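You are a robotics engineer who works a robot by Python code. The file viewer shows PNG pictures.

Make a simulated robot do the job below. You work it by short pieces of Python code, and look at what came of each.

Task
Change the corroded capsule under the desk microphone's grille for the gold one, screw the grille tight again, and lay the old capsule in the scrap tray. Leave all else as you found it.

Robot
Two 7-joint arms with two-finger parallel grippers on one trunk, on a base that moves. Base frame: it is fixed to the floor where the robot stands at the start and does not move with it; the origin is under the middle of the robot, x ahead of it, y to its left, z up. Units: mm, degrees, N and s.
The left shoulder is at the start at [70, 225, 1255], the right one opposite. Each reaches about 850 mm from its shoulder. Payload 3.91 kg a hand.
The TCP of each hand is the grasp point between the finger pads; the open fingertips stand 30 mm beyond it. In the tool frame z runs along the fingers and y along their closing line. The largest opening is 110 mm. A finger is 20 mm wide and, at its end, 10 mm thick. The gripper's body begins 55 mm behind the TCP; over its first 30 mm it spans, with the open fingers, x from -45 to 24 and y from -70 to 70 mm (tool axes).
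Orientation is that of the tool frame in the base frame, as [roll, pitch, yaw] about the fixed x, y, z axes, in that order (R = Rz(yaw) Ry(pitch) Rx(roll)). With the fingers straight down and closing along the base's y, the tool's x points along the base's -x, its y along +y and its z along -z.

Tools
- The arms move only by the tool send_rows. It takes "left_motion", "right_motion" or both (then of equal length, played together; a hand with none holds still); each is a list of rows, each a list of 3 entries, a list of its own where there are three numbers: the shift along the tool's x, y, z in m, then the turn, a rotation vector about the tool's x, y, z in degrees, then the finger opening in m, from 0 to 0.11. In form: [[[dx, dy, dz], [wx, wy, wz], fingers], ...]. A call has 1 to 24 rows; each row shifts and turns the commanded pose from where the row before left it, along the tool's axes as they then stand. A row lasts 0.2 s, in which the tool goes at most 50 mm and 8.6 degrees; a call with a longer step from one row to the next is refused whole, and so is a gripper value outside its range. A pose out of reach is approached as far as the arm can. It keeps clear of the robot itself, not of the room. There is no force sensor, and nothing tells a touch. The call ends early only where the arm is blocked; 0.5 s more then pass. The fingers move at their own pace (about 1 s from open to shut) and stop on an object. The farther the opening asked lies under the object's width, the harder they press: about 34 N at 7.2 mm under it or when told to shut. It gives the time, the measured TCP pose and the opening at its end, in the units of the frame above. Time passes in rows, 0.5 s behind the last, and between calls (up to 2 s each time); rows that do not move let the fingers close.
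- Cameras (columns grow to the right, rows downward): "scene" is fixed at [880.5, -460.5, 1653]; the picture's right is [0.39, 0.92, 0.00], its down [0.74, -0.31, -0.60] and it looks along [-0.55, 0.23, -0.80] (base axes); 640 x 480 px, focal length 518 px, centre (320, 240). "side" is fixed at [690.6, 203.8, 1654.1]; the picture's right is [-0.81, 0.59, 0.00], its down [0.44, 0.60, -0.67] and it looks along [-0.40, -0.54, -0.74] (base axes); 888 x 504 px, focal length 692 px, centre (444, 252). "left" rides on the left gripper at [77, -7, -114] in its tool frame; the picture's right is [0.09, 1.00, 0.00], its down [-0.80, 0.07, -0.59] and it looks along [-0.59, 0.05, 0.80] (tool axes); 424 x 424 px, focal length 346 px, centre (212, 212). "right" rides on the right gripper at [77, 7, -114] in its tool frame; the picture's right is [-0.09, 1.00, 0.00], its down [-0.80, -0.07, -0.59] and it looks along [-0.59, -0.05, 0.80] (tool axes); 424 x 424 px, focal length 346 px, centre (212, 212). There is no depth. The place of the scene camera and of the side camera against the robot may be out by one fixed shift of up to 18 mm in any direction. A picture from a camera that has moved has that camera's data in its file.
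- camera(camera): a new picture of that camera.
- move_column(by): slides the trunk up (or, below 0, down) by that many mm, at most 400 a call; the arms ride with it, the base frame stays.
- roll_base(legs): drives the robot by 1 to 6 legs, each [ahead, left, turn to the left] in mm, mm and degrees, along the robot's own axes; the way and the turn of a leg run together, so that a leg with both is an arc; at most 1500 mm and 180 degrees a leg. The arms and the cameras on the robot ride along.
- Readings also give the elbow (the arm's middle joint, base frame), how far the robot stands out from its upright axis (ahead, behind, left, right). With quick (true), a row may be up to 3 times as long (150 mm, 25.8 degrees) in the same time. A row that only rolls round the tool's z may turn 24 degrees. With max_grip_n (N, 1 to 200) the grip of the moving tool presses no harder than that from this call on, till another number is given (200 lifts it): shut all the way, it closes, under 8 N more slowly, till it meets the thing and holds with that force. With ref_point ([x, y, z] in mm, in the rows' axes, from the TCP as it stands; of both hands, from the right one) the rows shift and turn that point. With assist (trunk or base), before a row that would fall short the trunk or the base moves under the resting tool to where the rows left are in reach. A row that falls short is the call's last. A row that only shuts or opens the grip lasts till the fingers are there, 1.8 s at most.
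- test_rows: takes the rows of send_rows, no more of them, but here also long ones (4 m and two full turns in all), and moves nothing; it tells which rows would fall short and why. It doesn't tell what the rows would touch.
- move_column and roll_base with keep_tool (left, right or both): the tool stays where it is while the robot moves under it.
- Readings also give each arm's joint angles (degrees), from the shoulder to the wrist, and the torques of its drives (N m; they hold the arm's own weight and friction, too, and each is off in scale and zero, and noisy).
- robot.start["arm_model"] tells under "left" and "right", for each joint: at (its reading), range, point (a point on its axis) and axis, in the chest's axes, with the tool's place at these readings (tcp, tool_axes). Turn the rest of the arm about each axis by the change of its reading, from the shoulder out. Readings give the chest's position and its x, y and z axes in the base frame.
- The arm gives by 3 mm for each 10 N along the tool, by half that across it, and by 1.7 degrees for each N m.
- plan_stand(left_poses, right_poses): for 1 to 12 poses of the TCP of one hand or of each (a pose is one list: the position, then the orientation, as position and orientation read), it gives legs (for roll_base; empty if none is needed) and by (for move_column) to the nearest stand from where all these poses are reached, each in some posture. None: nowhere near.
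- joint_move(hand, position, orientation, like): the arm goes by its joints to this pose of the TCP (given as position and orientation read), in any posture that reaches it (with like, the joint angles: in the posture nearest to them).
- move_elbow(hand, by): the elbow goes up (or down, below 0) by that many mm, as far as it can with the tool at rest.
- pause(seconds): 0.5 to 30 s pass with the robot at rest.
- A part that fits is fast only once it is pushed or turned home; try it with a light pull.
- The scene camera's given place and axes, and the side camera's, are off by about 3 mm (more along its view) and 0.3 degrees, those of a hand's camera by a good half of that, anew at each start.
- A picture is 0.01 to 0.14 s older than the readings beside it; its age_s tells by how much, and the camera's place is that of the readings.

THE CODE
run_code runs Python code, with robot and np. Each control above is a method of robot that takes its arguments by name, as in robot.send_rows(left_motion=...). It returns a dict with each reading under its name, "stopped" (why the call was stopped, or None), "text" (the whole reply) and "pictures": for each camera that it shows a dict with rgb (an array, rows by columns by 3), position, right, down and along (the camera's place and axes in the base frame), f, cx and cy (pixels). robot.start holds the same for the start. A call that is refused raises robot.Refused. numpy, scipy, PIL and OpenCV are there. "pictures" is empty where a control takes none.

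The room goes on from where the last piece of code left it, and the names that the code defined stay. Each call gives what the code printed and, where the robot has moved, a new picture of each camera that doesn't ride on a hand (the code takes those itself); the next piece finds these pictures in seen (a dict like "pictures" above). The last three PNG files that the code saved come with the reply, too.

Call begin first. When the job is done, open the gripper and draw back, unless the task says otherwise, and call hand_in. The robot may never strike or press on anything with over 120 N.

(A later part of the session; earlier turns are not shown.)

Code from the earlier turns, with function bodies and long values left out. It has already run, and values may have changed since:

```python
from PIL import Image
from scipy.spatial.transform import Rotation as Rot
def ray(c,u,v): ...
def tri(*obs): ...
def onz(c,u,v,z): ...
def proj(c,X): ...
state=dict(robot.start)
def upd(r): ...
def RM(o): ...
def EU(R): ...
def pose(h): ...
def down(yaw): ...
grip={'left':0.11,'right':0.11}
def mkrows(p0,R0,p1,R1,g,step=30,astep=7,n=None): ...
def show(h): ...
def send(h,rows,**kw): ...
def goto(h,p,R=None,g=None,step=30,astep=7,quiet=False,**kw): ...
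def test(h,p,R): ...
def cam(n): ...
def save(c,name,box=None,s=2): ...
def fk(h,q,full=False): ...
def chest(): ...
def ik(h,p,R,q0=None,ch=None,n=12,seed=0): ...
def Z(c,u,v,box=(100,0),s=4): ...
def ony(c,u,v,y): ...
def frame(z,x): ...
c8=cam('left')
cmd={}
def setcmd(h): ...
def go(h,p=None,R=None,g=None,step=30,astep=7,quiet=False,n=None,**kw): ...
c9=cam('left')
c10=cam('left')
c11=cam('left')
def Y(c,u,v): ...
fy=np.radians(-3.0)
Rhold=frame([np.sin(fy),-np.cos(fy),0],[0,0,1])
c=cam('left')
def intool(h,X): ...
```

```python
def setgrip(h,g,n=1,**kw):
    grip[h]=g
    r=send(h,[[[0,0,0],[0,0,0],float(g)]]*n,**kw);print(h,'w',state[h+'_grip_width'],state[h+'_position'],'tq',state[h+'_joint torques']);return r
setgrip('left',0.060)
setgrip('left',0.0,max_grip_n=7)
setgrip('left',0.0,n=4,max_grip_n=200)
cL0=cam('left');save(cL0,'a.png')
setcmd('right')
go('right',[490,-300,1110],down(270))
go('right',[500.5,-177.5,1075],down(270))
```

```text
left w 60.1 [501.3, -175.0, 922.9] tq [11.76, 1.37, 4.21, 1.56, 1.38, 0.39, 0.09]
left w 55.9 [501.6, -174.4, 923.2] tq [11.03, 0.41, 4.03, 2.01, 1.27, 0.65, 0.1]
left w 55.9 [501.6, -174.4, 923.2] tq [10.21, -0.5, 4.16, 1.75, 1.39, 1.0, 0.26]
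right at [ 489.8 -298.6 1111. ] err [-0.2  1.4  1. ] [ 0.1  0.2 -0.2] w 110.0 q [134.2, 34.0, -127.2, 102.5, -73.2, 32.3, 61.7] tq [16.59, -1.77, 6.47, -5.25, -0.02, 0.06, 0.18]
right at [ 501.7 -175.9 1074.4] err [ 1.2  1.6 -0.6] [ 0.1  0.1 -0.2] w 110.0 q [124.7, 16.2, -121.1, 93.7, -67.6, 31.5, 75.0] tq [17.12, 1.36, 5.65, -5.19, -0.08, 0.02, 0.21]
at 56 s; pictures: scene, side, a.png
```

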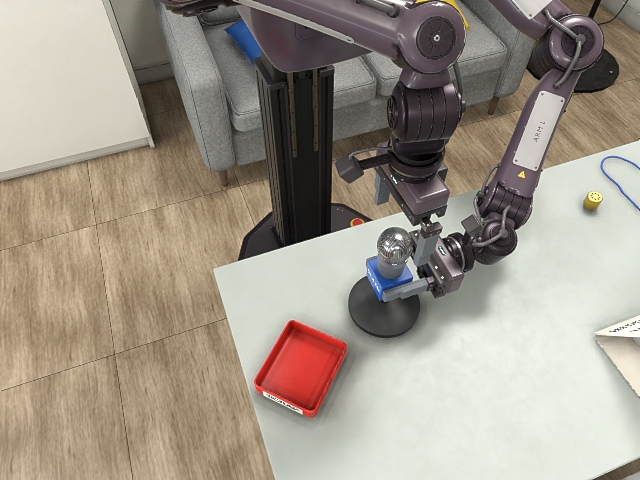

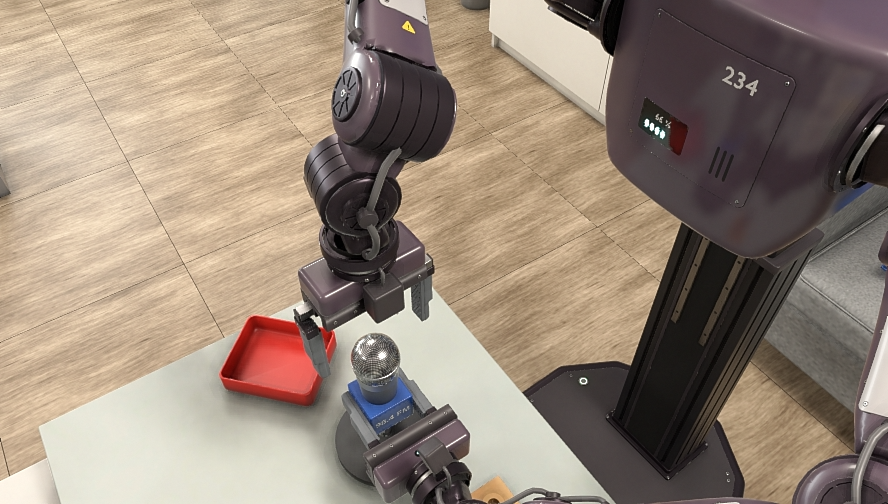

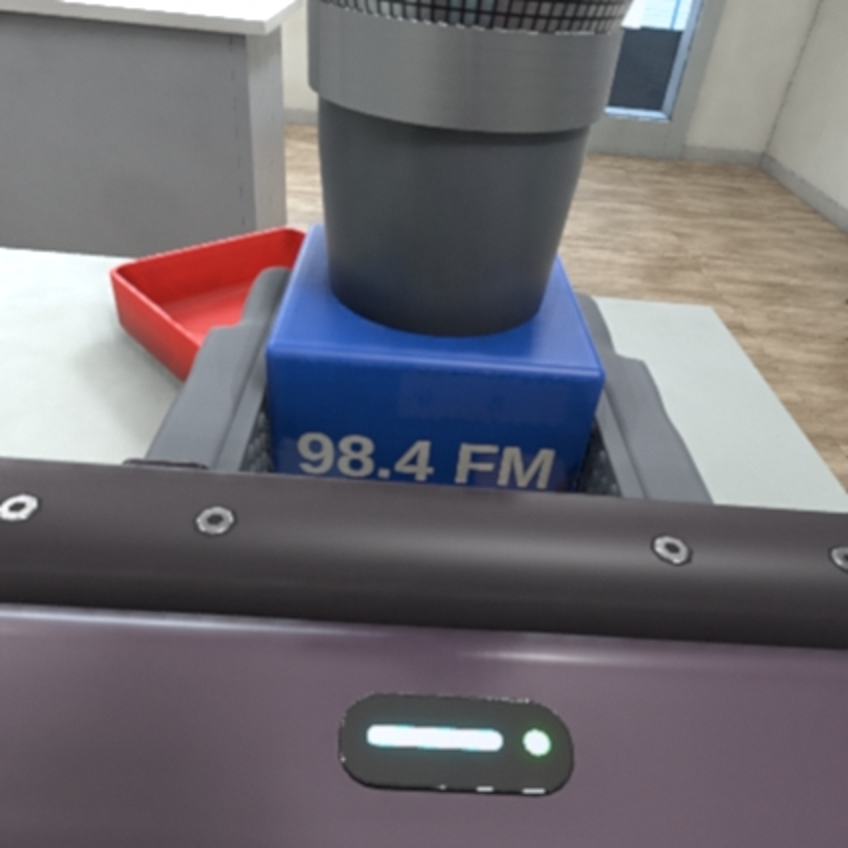

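```python
def spin(h,deg,dz=0,g=None,step=15,**kw):
    # turn about base +z by deg (tool pointing down), rise dz
    p0,R0=cmd[h]
    if g is not None: grip[h]=g
    n=max(1,int(np.ceil(abs(deg)/step)))
    if dz!=0: n=max(n,int(np.ceil(abs(deg)/8.4)))
    rows=[[[0,0,float(-dz/n/1000)],[0,0,float(-deg/n)],float(grip[h])]]*n
    r=send(h,rows,**kw)
    cmd[h]=(p0-R0[:,2]*dz,R0@Rot.from_euler('z',-deg,degrees=True).as_matrix())
    pm,Rm=pose(h)
    print(h,'at',pm,'err',(pm-cmd[h][0]).round(1),np.degrees(Rot.from_matrix(Rm@cmd[h][1].T).as_rotvec()).round(2),'w',state[h+'_grip_width'],'q7',state[h+'_joint angles'][6],'tq',state[h+'_joint torques'])
    if r['stopped']: setcmd(h)
    return r
go('right',[500.5,-177.5,1030],down(270),g=0.08,step=15)
views=[]
spin('right',-80);views.append((cam('right'),pose('right')))
for i in range(3):
    spin('right',90);views.append((cam('right'),pose('right')))
ims=[np.array(Image.fromarray(v[0]['rgb'][60:260,112:312]).resize((600,600),Image.BICUBIC)) for v in views]
Image.fromarray(np.vstack([np.hstack(ims[:2]),np.hstack(ims[2:])])).save('a.png')
```

```text
right at [ 502.  -176.5 1030.4] err [1.5 1.  0.4] [ 0.   0.2 -0.2] w 80.1 q [119.5, 16.1, -122.3, 94.0, -64.8, 26.4, 76.0] tq [18.12, 1.21, 6.43, -4.88, -0.11, 0.0, 0.26]
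right at [ 500.6 -178.  1031.3] err [ 0.1 -0.5  1.3] [-0.2  -0.03 -0.6 ] w 80.1 q7 153.2 tq [18.63, 0.08, 6.52, -3.87, -0.11, 0.18, 0.25]
right at [ 501.8 -177.3 1031.3] err [1.3 0.2 1.3] [ 0.02 -0.1  -0.2 ] w 80.1 q7 69.2 tq [17.41, 1.69, 5.87, -5.24, -0.14, -0.02, 0.27]
right at [ 501.9 -177.3 1031.8] err [1.4 0.2 1.8] [-0.18 -0.13 -0.  ] w 80.1 q7 -20.9 tq [18.46, 0.92, 5.89, -5.73, -0.12, 0.14, 0.26]
right at [ 500.8 -177.9 1030.3] err [ 0.3 -0.4  0.3] [-0.15 -0.33 -0.1 ] w 80.1 q7 -109.4 tq [18.26, 1.67, 5.36, -5.19, -0.09, 0.0, 0.3]
at 63 s; pictures: scene, side, a.png
```

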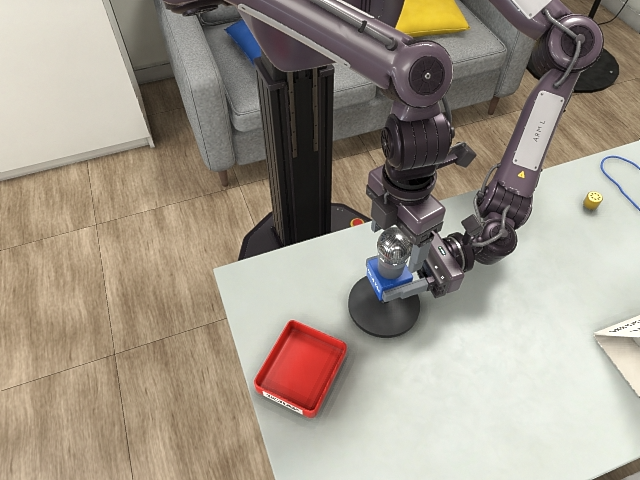

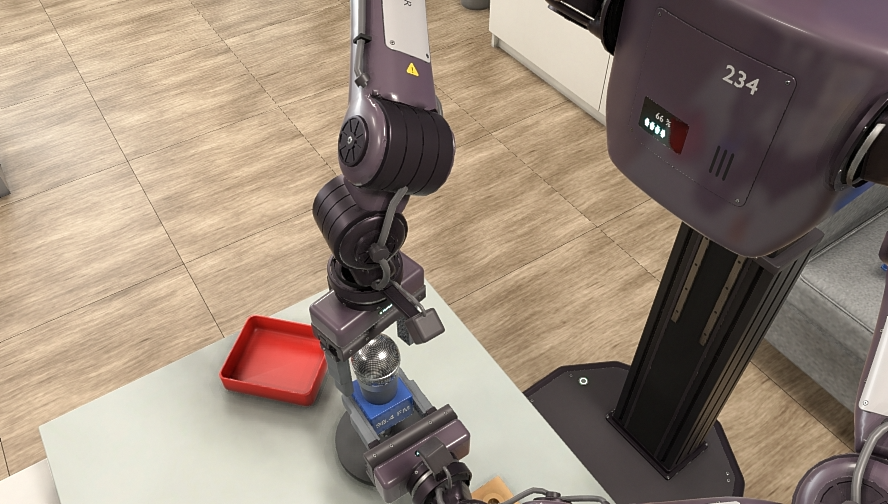

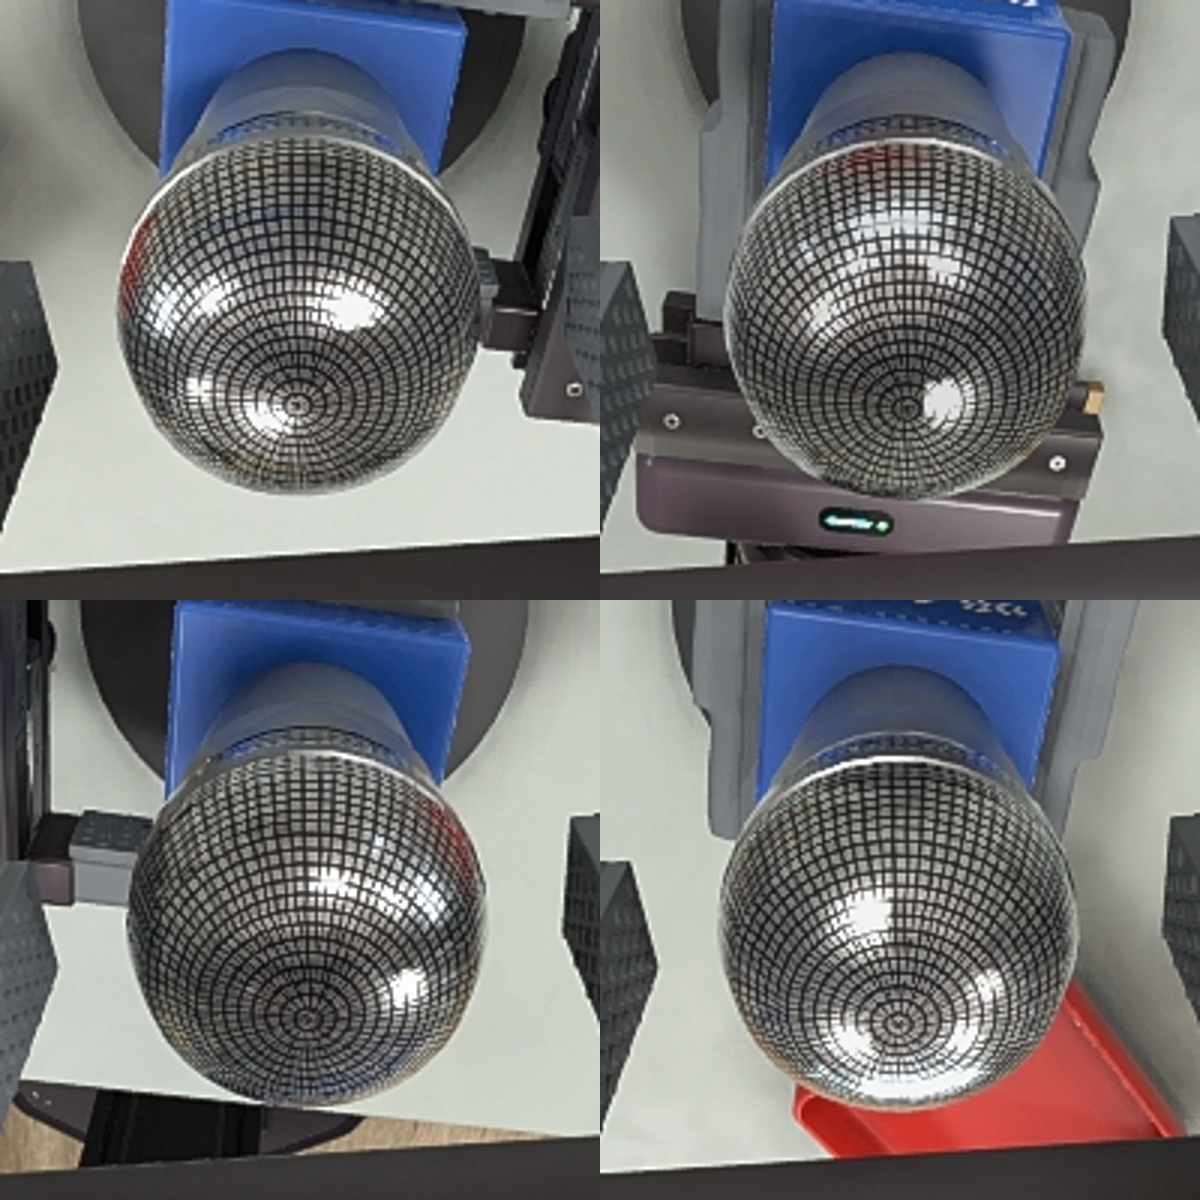

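```python
px=[(296,404),(306,407),(306,419),(299,423)]
print(tri(*[(v[0],112+u/3,60+w/3) for v,(u,w) in zip(views,px)]))
CAMOFF={}
offs=[];tls=[]
for (c,(p,R)),(u,w) in zip(views,px):
    X=onz(c,112+u/3,60+w/3,p[2]+0.0)
    t=R.T@(X-p);tls.append(t);offs.append(X-p);print(X,t.round(2),(X-p).round(2))
print('tool mean',np.mean(tls,0),'base mean',np.mean(offs,0))
print('mean TCP',np.mean([v[1][0] for v in views],0))
```

```text
(array([ 501.3, -177.4, 1029.5]), [0.7, 1.2, 1.0, 0.6])
[ 501.  -177.3 1031.3] [-0.51  0.63 -0.  ] [0.4 0.7 0. ]
[ 500.3 -178.2 1031.3] [ 0.63  1.63 -0.  ] [-1.5 -0.9  0. ]
[ 503.6 -178.1 1031.8] [1.54 1.08 0.01] [ 1.7 -0.8  0. ]
[ 501.3 -176.2 1030.3] [ 1.59  0.78 -0.  ] [0.5 1.7 0. ]
tool mean [ 8.11639937e-01  1.03111220e+00 -1.48437133e-06] base mean [0.275 0.175 0.   ]
mean TCP [ 501.275 -177.625 1031.175]
at 63 s; pictures: none, as the robot has not moved
```

```python
spin('right',-275)
GX=np.array([500.8,-177.3])
go('right',[*GX,1011],g=0.07,step=10)
setgrip('right',0.060)
setgrip('right',0.0,max_grip_n=7)
setgrip('right',0.0,n=4,max_grip_n=200)
g0=cam('right');l0=cam('left');show('left')
spin('right',40,step=4)
g1=cam('right');l1=cam('left');show('left')
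def pair(cs,name,box=None,s=2,cols=None):
    ims=[]
    for c in cs:
        im=c['rgb']
        if box: im=im[box[1]:box[3],box[0]:box[2]]
        ims.append(np.array(Image.fromarray(im).resize((int(im.shape[1]*s),int(im.shape[0]*s)),Image.BICUBIC)))
    cols=cols or len(ims)
    while len(ims)%cols: ims.append(np.zeros_like(ims[0]))
    Image.fromarray(np.vstack([np.hstack(ims[i:i+cols]) for i in range(0,len(ims),cols)])).save(name)
pair([g0,g1],'a.png',(92,40,332,260),2.5);pair([l0,l1],'b.png',(110,0,350,220),2.5)
```

```text
right at [ 500.7 -178.3 1030.8] err [ 0.2 -0.8  0.8] [ 0.01 -0.1  -0.3 ] w 80.1 q7 157.6 tq [18.77, 0.4, 6.92, -4.18, -0.22, 0.21, 0.2]
right at [ 502.2 -176.9 1012.8] err [1.4 0.4 1.8] [-0.  -0.  -0.3] w 70.1 q [111.2, 19.0, -114.2, 92.2, -72.1, 19.0, 157.5] tq [19.01, 0.56, 7.47, -3.64, -0.09, 0.08, 0.2]
right w 59.8 [503.2, -177.2, 1011.9] tq [19.0, 0.51, 7.24, -3.82, -0.15, 0.11, 0.19]
right w 52.9 [502.5, -178.1, 1012.2] tq [18.46, -0.87, 7.69, -3.74, 0.26, 0.49, 0.25]
right w 52.5 [502.5, -178.0, 1012.2] tq [18.58, -0.77, 8.11, -3.12, 0.36, 0.56, 0.26]
left [501.4, -174.2, 923.2] [-2.2, -89.9, 89.6] w 55.7 q [63.0, 27.4, -111.2, 71.8, 25.7, 46.7, -108.9] tq [11.48, 1.18, 3.56, 2.19, 0.97, 0.42, 0.03] el [309.6, 236.2, 1122.1]
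right at [ 501.5 -176.8 1012.3] err [0.7 0.5 1.3] [-0.21 -0.07 -0.4 ] w 52.4 q7 120.4 tq [17.61, -0.88, 6.9, -3.44, 0.57, 0.46, 0.25]
left [501.4, -174.1, 923.2] [1.1, -89.9, 86.4] w 55.7 q [62.9, 27.3, -111.2, 71.5, 25.7, 46.8, -108.8] tq [11.5, 0.73, 3.74, 1.53, 0.98, 1.02, 0.17] el [309.6, 236.2, 1122.1]
at 74 s; pictures: scene, side, a.png, b.png
```

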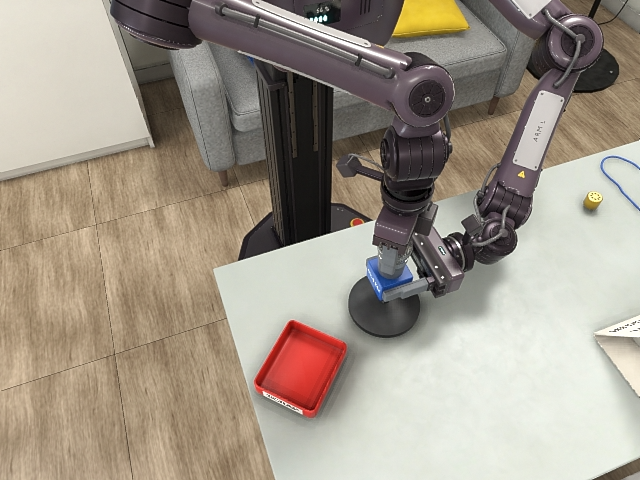

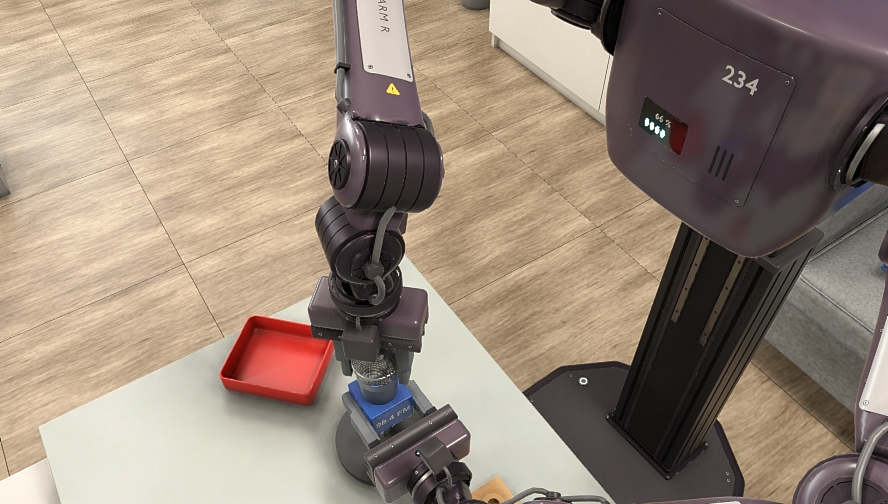

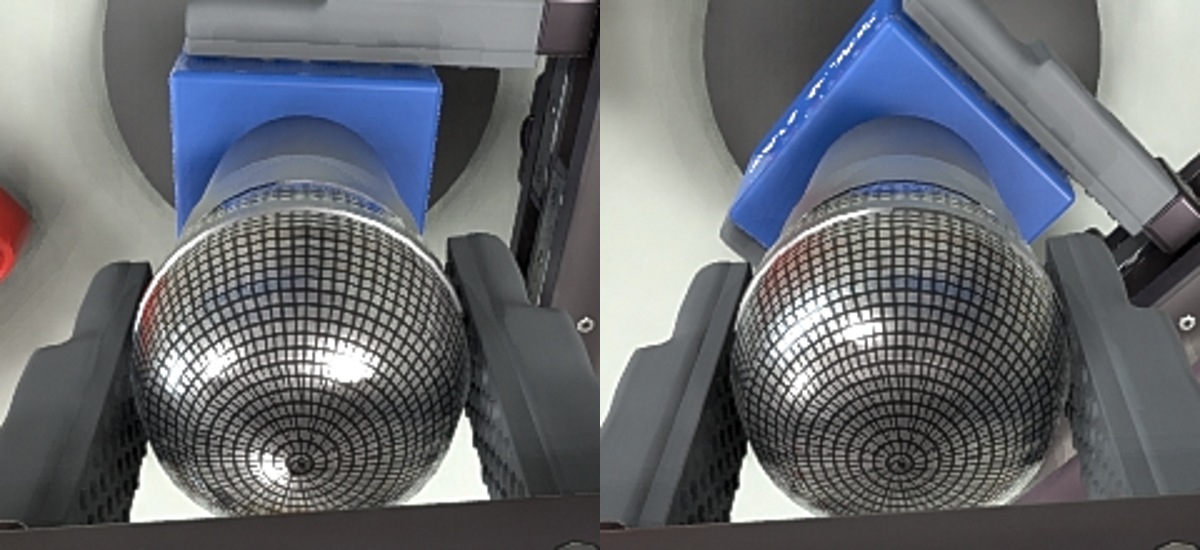

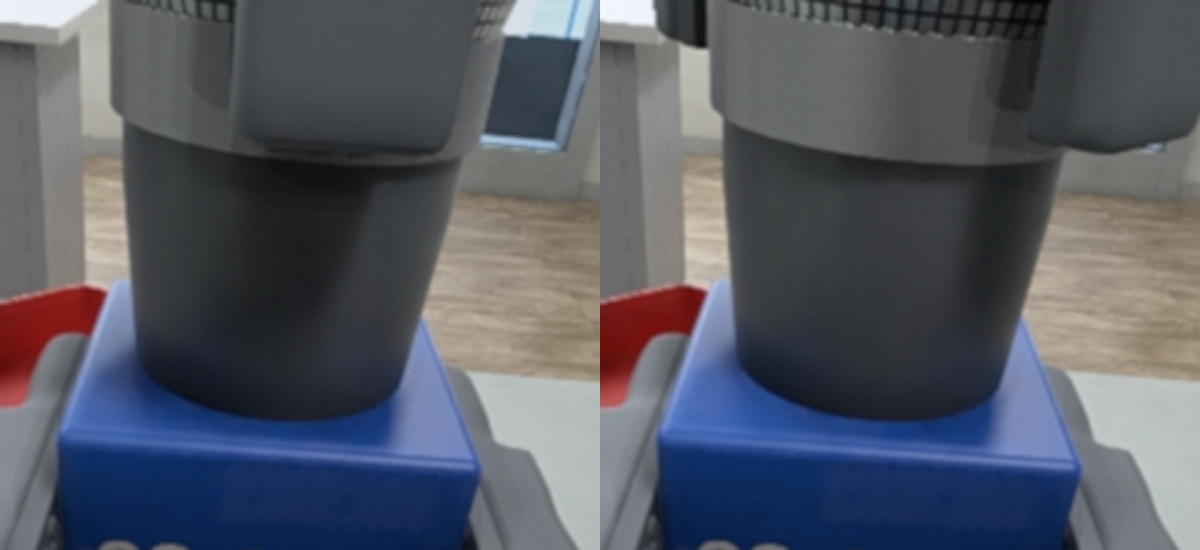

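```python
def edge(c,u0,u1,v0,v1,sign=-1):
    g=c['rgb'].astype(float).mean(2)[v0:v1,u0:u1].mean(1)
    d=np.diff(g)*sign;i=int(np.argmax(d));lo=max(i-2,0);w=np.clip(d[lo:i+3],0,None)
    return round(v0+1+float((w*np.arange(lo,lo+len(w))).sum()/w.sum()),2),round(float(d[i]),1)
print(edge(cL0,228,244,30,80),edge(l1,228,244,30,80))
turned=40;ls=[l1];gs=[g1]
for i in range(3):
    spin('right',45,dz=0.35,step=8);turned+=45
    l=cam('left');ls.append(l);gs.append(cam('right'));print(turned,edge(l,228,244,30,80),state['left_joint torques'])
pair(gs,'a.png',(92,40,332,260),2.5,2);pair(ls,'b.png',(110,0,350,220),2.5,2)
```

```text
(65.24, 23.1) (64.8, 20.6)
right at [ 499.5 -176.4 1011.8] err [-1.3  0.9  0.4] [-0.  -0.1 -0.2] w 52.4 q7 78.7 tq [18.69, 1.1, 5.6, -5.02, -0.41, -0.09, 0.2]
85 (64.15, 26.6) [10.77, 1.26, 4.2, 1.45, 1.38, 1.17, 0.2]
right at [ 498.8 -177.6 1012.4] err [-2.  -0.3  0.7] [ 0.07  0.07 -0.1 ] w 52.4 q7 34.5 tq [19.58, 1.74, 5.24, -7.29, 0.13, -1.13, 0.18]
130 (63.92, 25.2) [11.02, -0.54, 3.91, 1.77, 0.95, 0.96, 0.08]
right at [ 499.2 -177.7 1012.5] err [-1.6 -0.4  0.4] [-0.1  0.3  0. ] w 52.2 q7 -10.1 tq [21.76, 1.82, 7.21, -8.47, 0.69, -1.28, 0.26]
175 (63.44, 12.4) [10.84, -1.25, 4.73, 2.22, 1.81, 0.76, 0.11]
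at 79 s; pictures: scene, side, a.png, b.png
```

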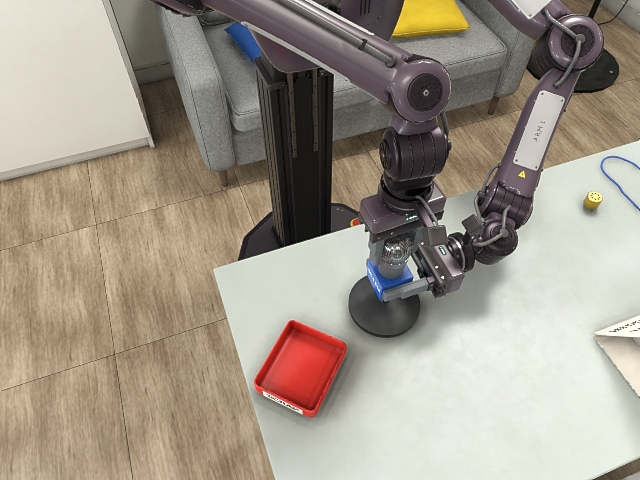

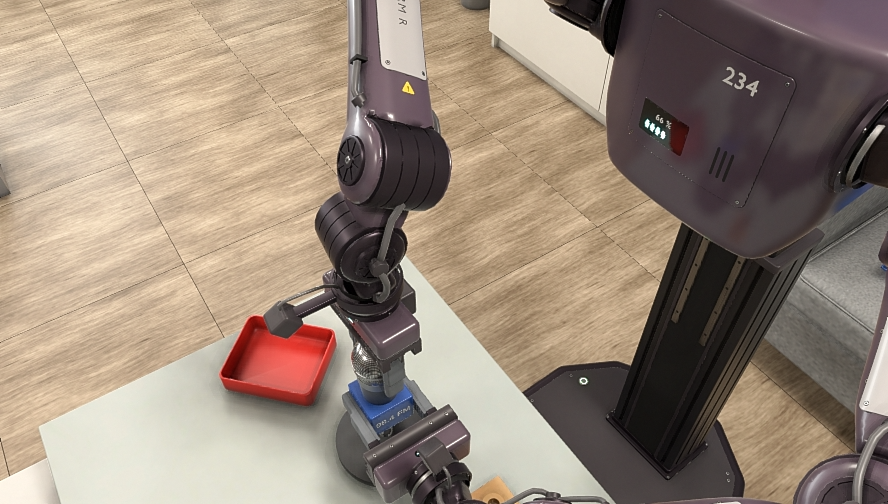

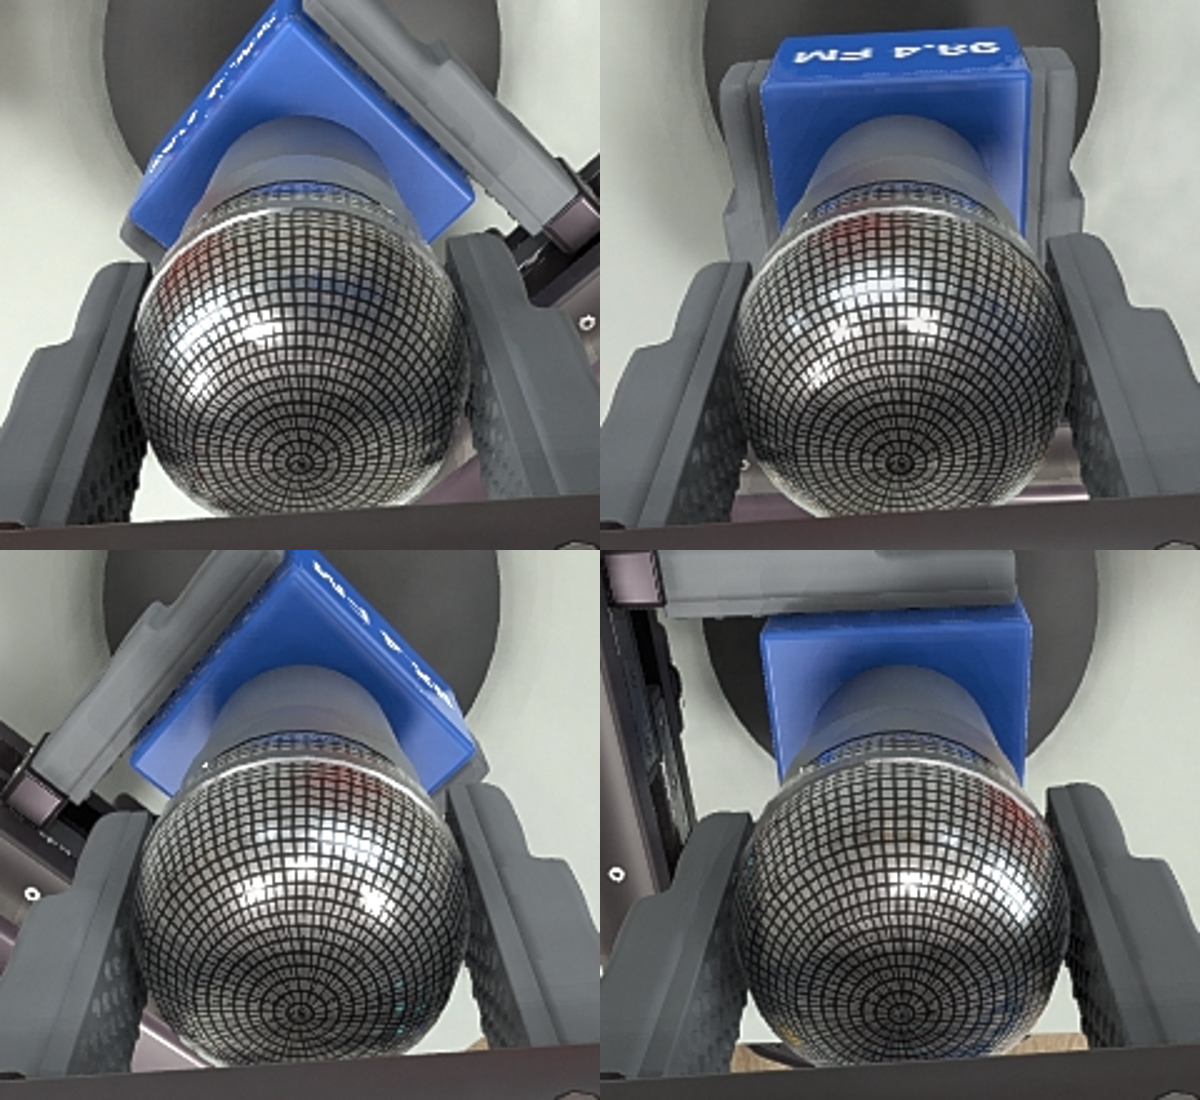

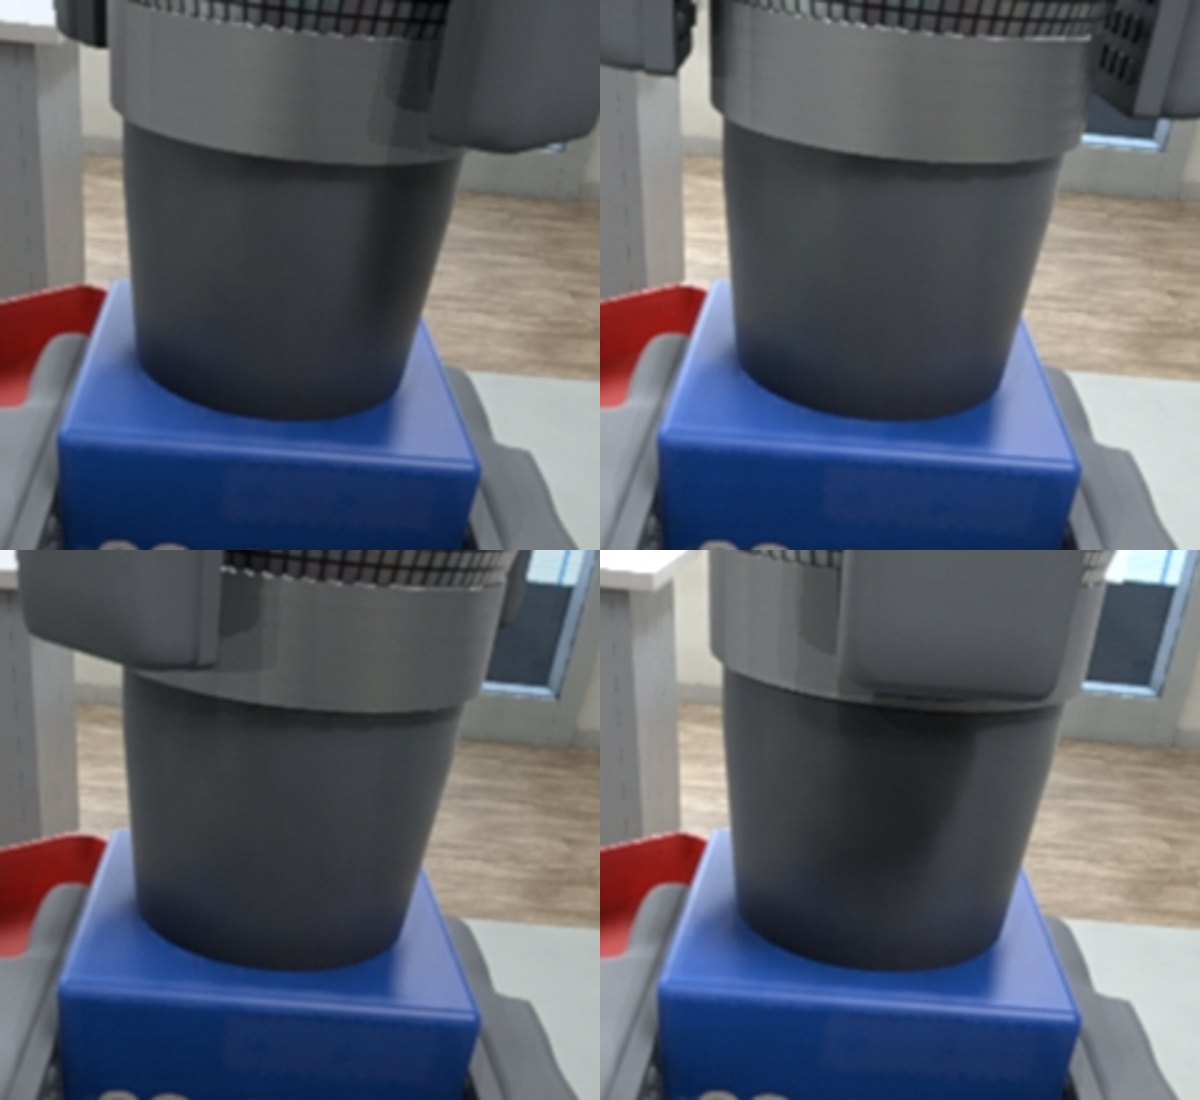

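```python
setgrip('right',0.062,n=2)
print(pose('right')[0])
gfree=cam('right')
setgrip('right',0.0,max_grip_n=7)
setgrip('right',0.0,n=3,max_grip_n=200)
ls=[];gs=[gfree]
for i in range(3):
    spin('right',48,dz=0.3,step=8);turned+=48
    l=cam('left');ls.append(l);gs.append(cam('right'));print(turned,edge(l,228,244,30,80),state['left_joint torques'])
pair(gs,'a.png',(92,40,332,260),2.5,2);pair(ls,'b.png',(110,0,350,120),2.5,2)
```

```text
right w 62.2 [502.2, -177.4, 1014.0] tq [18.11, 1.72, 5.72, -5.12, -0.04, -0.01, 0.24]
[ 502.2 -177.4 1014. ]
right w 52.6 [502.2, -178.3, 1014.1] tq [17.87, 0.19, 7.64, -4.78, 0.72, 0.38, 0.24]
right w 52.2 [502.3, -178.3, 1014.1] tq [18.19, 0.29, 6.94, -5.23, 0.51, 0.36, 0.25]
right at [ 500.1 -176.4 1013.8] err [-0.7  0.9  1.4] [ 0.08 -0.21 -0.4 ] w 52.2 q7 -58.5 tq [17.36, 0.45, 4.95, -4.78, -0.07, 0.08, 0.18]
223 (62.76, 31.5) [10.97, 0.5, 4.31, 2.52, 1.55, 0.35, 0.14]
right at [ 501.7 -176.7 1014.1] err [0.9 0.6 1.5] [ 0.11 -0.09 -0.  ] w 52.2 q7 -105.8 tq [17.99, 0.75, 4.87, -5.99, 0.01, -0.45, 0.16]
271 (62.28, 31.9) [11.43, -0.71, 3.95, 1.99, 1.18, 0.99, 0.16]
right at [ 499.2 -177.  1015.6] err [-1.6  0.3  2.7] [ 0.08 -0.06 -0.1 ] w 52.2 q7 -152.4 tq [18.11, 1.64, 5.19, -6.71, 0.48, -0.99, 0.16]
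319 (62.03, 32.4) [11.46, -0.39, 4.12, 2.78, 1.44, 0.57, 0.11]
at 87 s; pictures: scene, side, a.png, b.png
```

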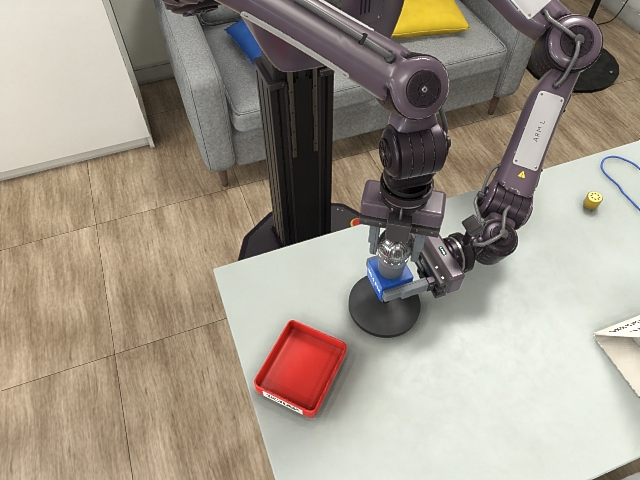

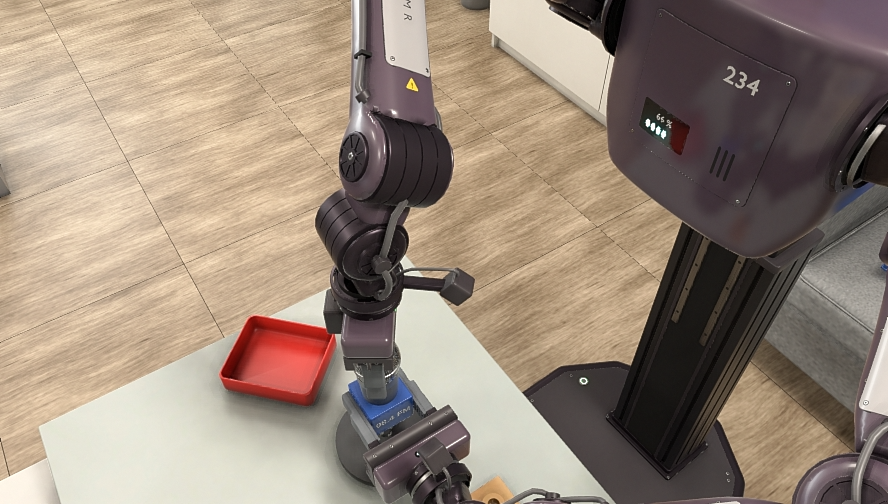

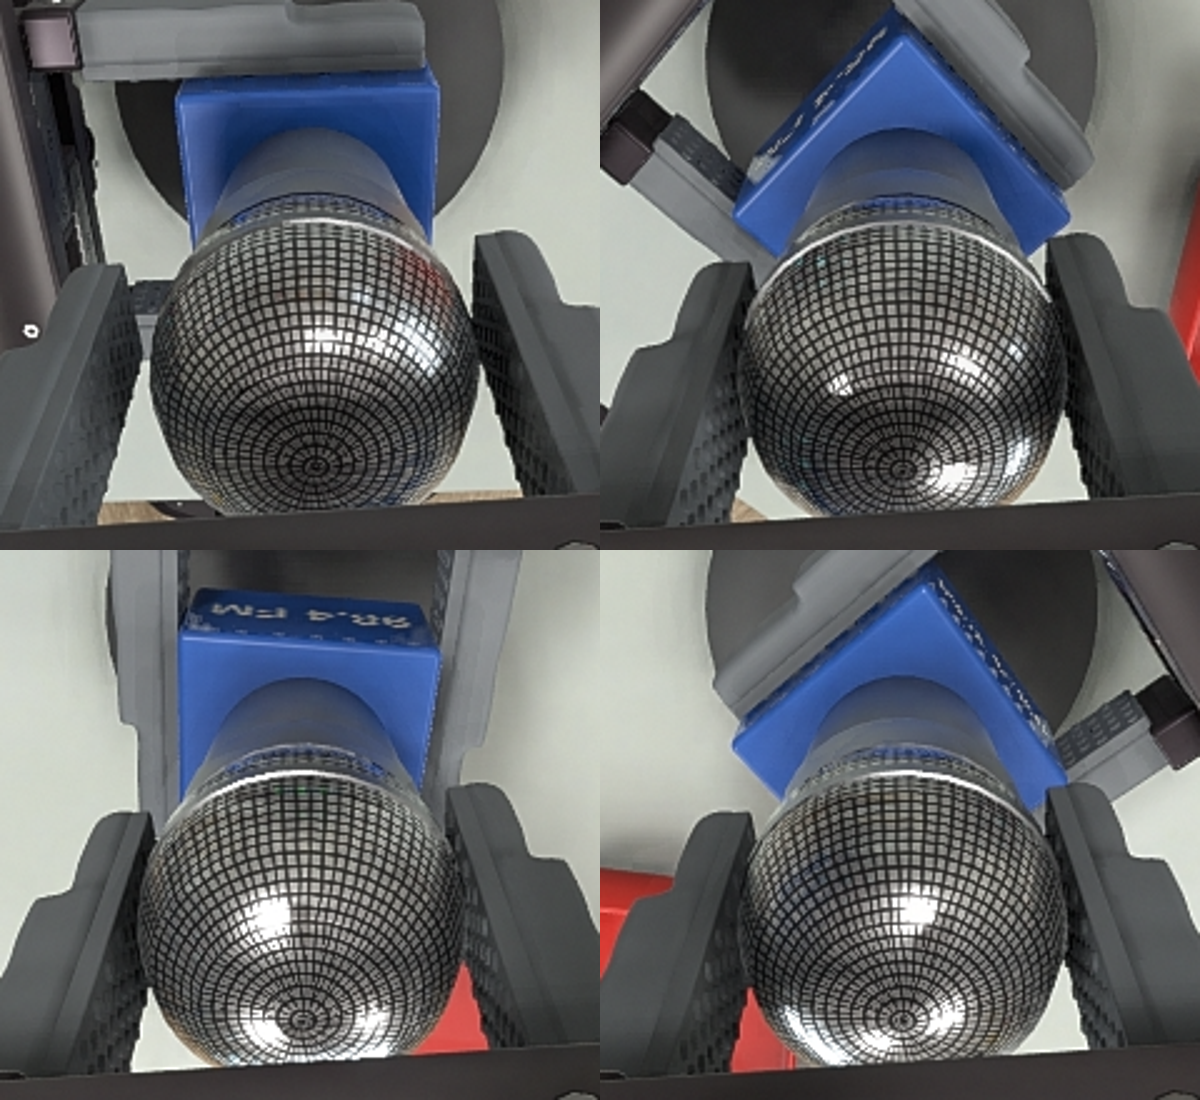

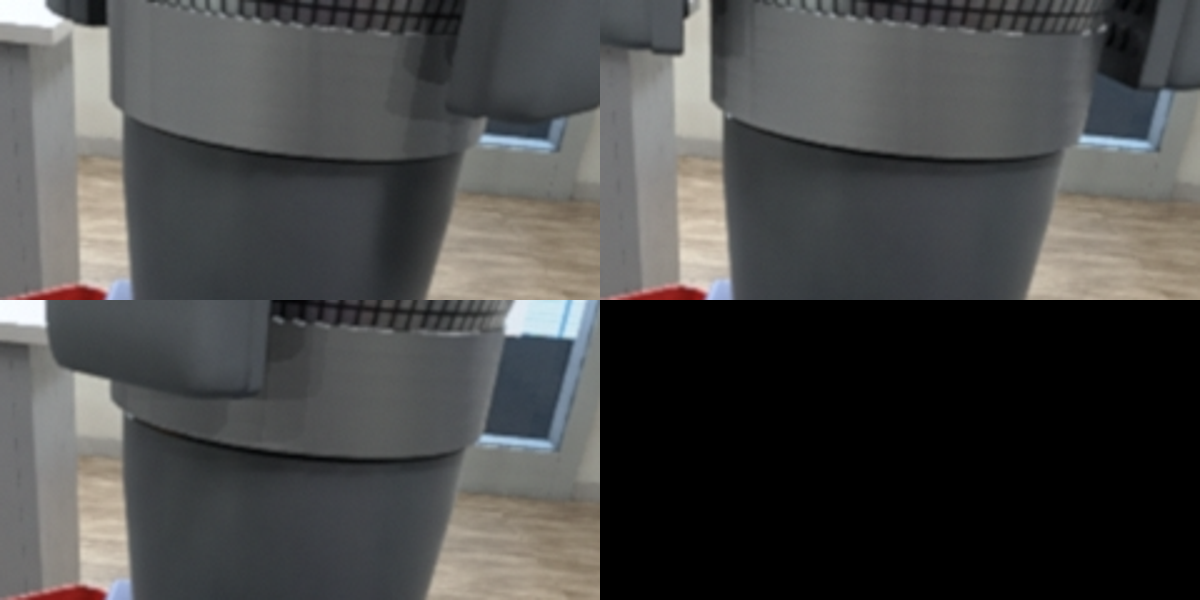

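```python
setgrip('right',0.066,n=2)
spin('right',-315,step=20)
GX=np.array([499.8,-177.9])
go('right',[*GX,1010.5],step=10)
gfree=cam('right')
setgrip('right',0.0,max_grip_n=7)
setgrip('right',0.0,n=3,max_grip_n=200)
go('right',[*GX,1011.7],step=10)
ls=[];gs=[gfree]
for i in range(7):
    spin('right',45,dz=0.13,step=8);turned+=45
    l=cam('left');ls.append(l);gs.append(cam('right'));e=edge(l,228,244,30,80);print(turned,e,state['left_joint torques'])
    if e[0]<65.2-turned*0.0103-2.5: print('jump');break
pair([gs[0],gs[-1]],'a.png',(92,40,332,260),2.5,2);pair(ls,'b.png',(110,0,350,100),2.5,2)
```

```text
right w 66.1 [501.4, -175.8, 1013.2] tq [18.36, 1.53, 5.65, -5.47, -0.22, 0.11, 0.28]
right at [ 500.9 -175.8 1013.6] err [0.1 1.5 0.7] [-0.11  0.08 -0.5 ] w 66.1 q7 153.4 tq [18.52, 0.59, 7.05, -3.93, -0.14, 0.04, 0.2]
right at [ 500.8 -177.6 1011.5] err [1.  0.3 1. ] [-0.21  0.07 -0.2 ] w 66.1 q [110.5, 19.2, -113.4, 92.2, -73.0, 18.4, 153.1] tq [18.58, 0.4, 7.38, -3.45, -0.08, 0.05, 0.17]
right w 52.8 [500.4, -177.5, 1011.8] tq [18.57, 0.15, 7.71, -4.14, 0.39, -0.03, 0.23]
right w 52.1 [500.4, -177.5, 1011.8] tq [18.96, 0.57, 7.41, -4.06, -0.16, 0.0, 0.21]
right at [ 500.4 -177.5 1011.8] err [0.6 0.4 0.1] [-0.18 -0.13 -0.1 ] w 52.1 q [110.5, 19.4, -113.2, 92.5, -73.1, 18.1, 153.2] tq [19.75, 0.22, 8.49, -2.9, -0.33, 0.62, 0.25]
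right at [ 500.3 -177.4 1011.9] err [0.5 0.5 0.1] [-0.22  0.04 -0.4 ] w 52.1 q7 110.5 tq [20.74, 0.01, 8.29, -5.16, 0.4, -0.15, 0.19]
364 (61.69, 33.3) [11.13, -0.03, 4.56, 2.18, 1.46, 0.19, 0.17]
right at [ 499.7 -177.2 1013. ] err [-0.1  0.7  1. ] [-0.08 -0.11 -0.2 ] w 52.1 q7 68.9 tq [20.5, 0.18, 7.93, -6.59, 0.57, -0.17, 0.23]
409 (61.46, 29.1) [12.38, -0.24, 4.42, 2.16, 1.12, -0.19, 0.08]
right at [ 499.8 -177.1 1013.1] err [0.  0.8 1. ] [ 0.04 -0.28 -0.2 ] w 52.1 q7 25.9 tq [19.16, 0.15, 6.58, -5.94, 0.62, -0.01, 0.19]
454 (60.88, 30.1) [11.42, -0.46, 4.95, 1.8, 1.51, 0.12, 0.12]
right at [ 499.8 -177.  1013.2] err [0.  0.9 1. ] [ 0.24 -0.27 -0.3 ] w 52.1 q7 -19.2 tq [18.59, 0.31, 6.17, -5.1, -0.09, 0.11, 0.18]
499 (59.82, 9.5) [12.19, 0.03, 4.59, 1.36, 1.16, 0.26, 0.15]
right at [ 499.8 -176.9 1013.3] err [0.  1.  0.9] [0.06 0.08 0.1 ] w 52.1 q7 -64.0 tq [18.48, -0.05, 5.99, -4.91, -0.07, 0.18, 0.29]
544 (59.66, 29.0) [12.46, 0.59, 4.21, 1.8, 1.15, -0.26, 0.02]
right at [ 499.8 -176.9 1013.5] err [0. 1. 1.] [-0.23  0.17 -0.2 ] w 52.1 q7 -109.9 tq [18.28, 0.36, 6.53, -5.38, 0.07, 0.36, 0.15]
589 (59.32, 32.0) [11.58, -1.05, 4.59, 1.32, 1.34, 0.51, 0.22]
right at [ 500.9 -177.1 1013.2] err [1.1 0.8 0.6] [-0.2 -0.1 -0.3] w 52.1 q7 -152.3 tq [18.47, 0.72, 5.96, -5.46, 0.09, 0.33, 0.18]
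634 (58.73, 31.1) [12.36, 0.35, 4.37, 2.27, 1.27, -0.15, 0.01]
at 106 s; pictures: scene, side, a.png, b.png
```

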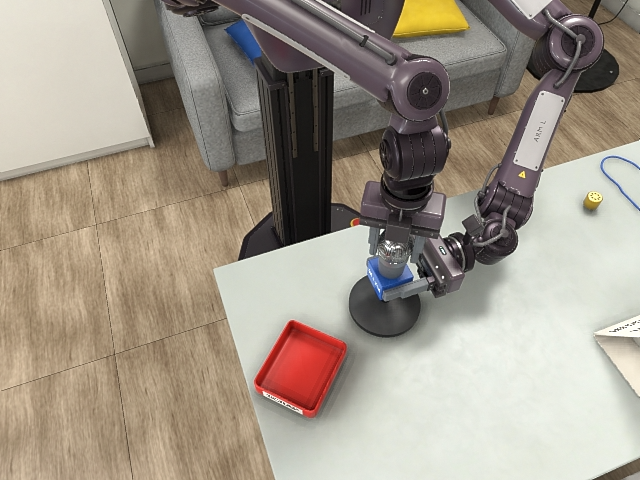

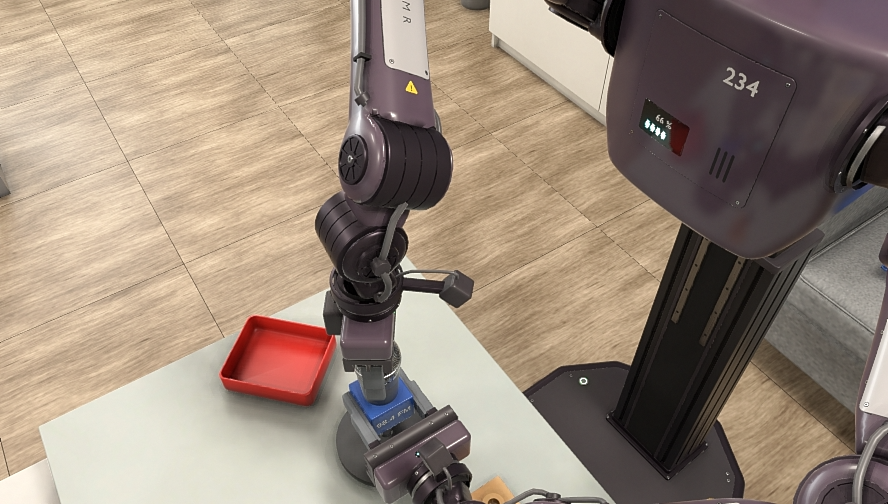

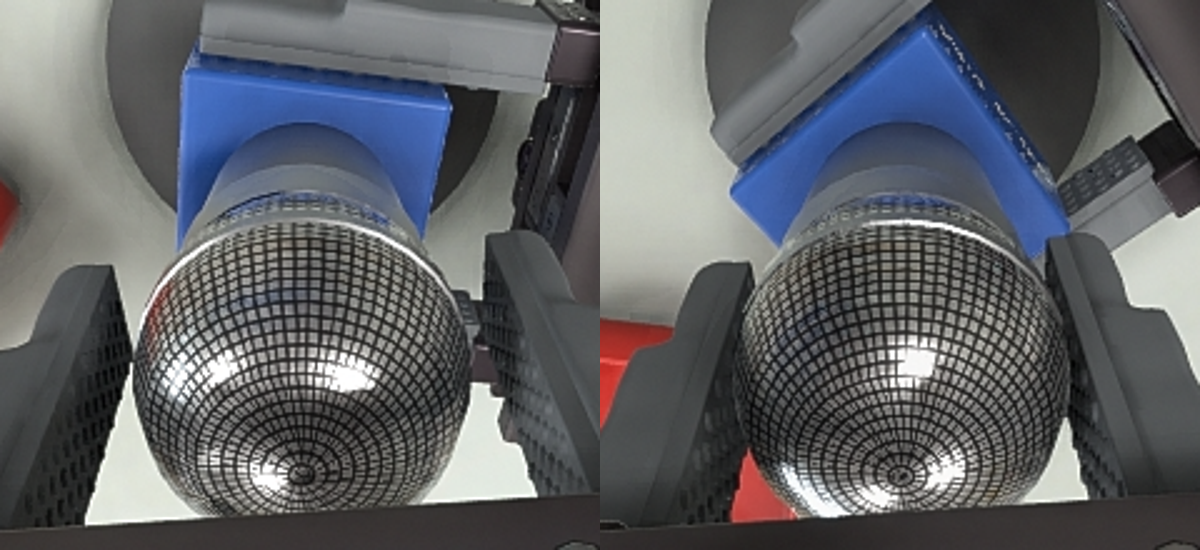

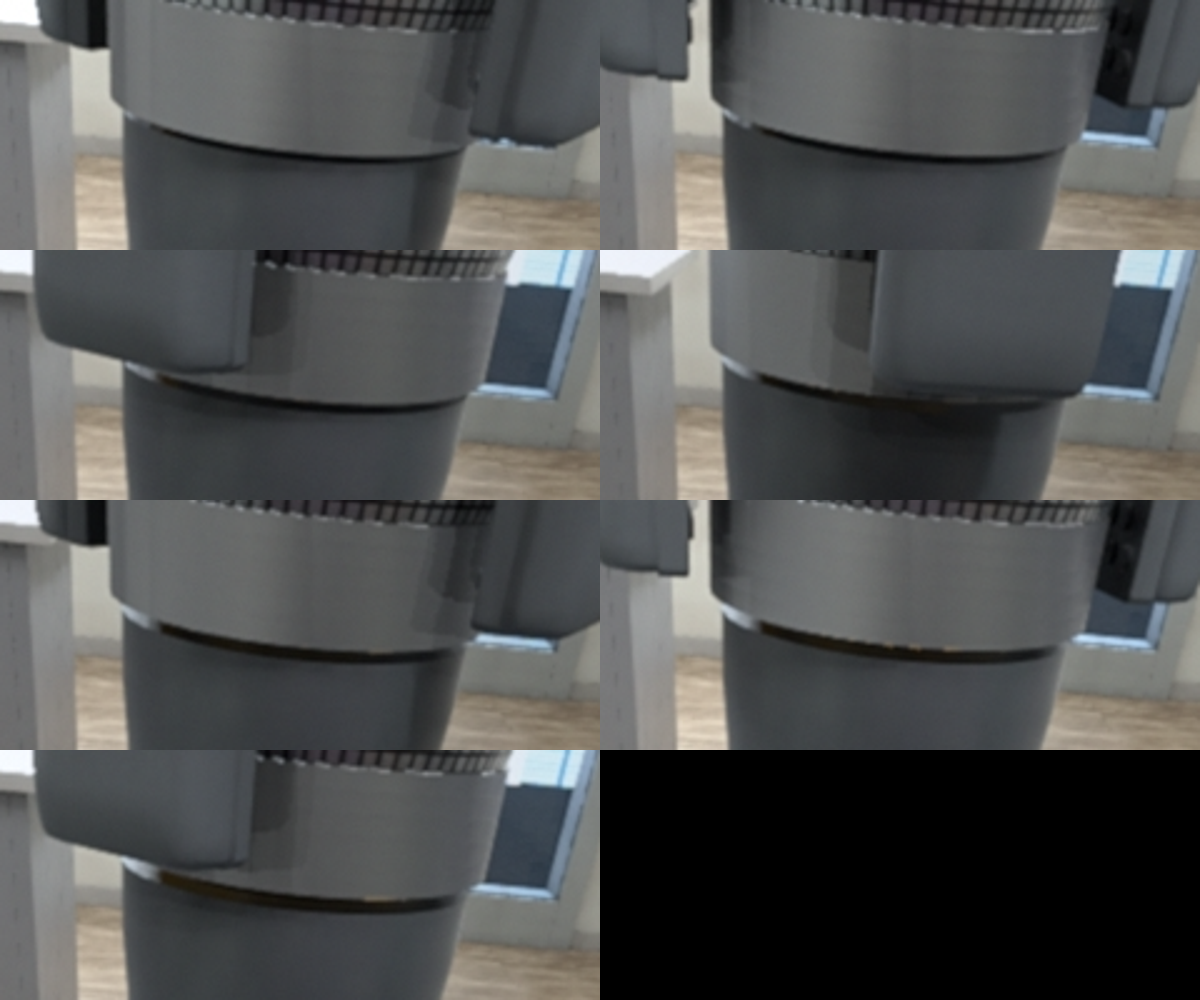

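```python
zrel=cmd['right'][0][2];print(zrel)
go('right',cmd['right'][0]+[0,0,2.0],n=3)
l=cam('left');print(edge(l,228,244,30,80));show('left');pair([ls[-1],l],'b.png',(110,0,350,100),2.5,2)
```

```text
1012.61
right at [ 501.  -177.1 1013.2] err [ 1.2  0.8 -1.4] [-0.14 -0.02 -0.4 ] w 52.1 q [124.1, 12.2, -131.7, 96.2, -53.5, 29.2, -152.2] tq [18.91, 1.21, 7.03, -6.21, 0.42, 0.08, 0.28]
(58.8, 34.8)
left [500.4, -171.3, 922.8] [1.7, -89.9, 85.3] w 56.3 q [63.2, 27.3, -111.3, 71.5, 25.5, 47.3, -108.7] tq [12.16, -0.84, 4.67, 1.28, 1.25, 0.44, 0.2] el [312.6, 238.5, 1124.1]
at 106 s; pictures: scene, side, b.png
```

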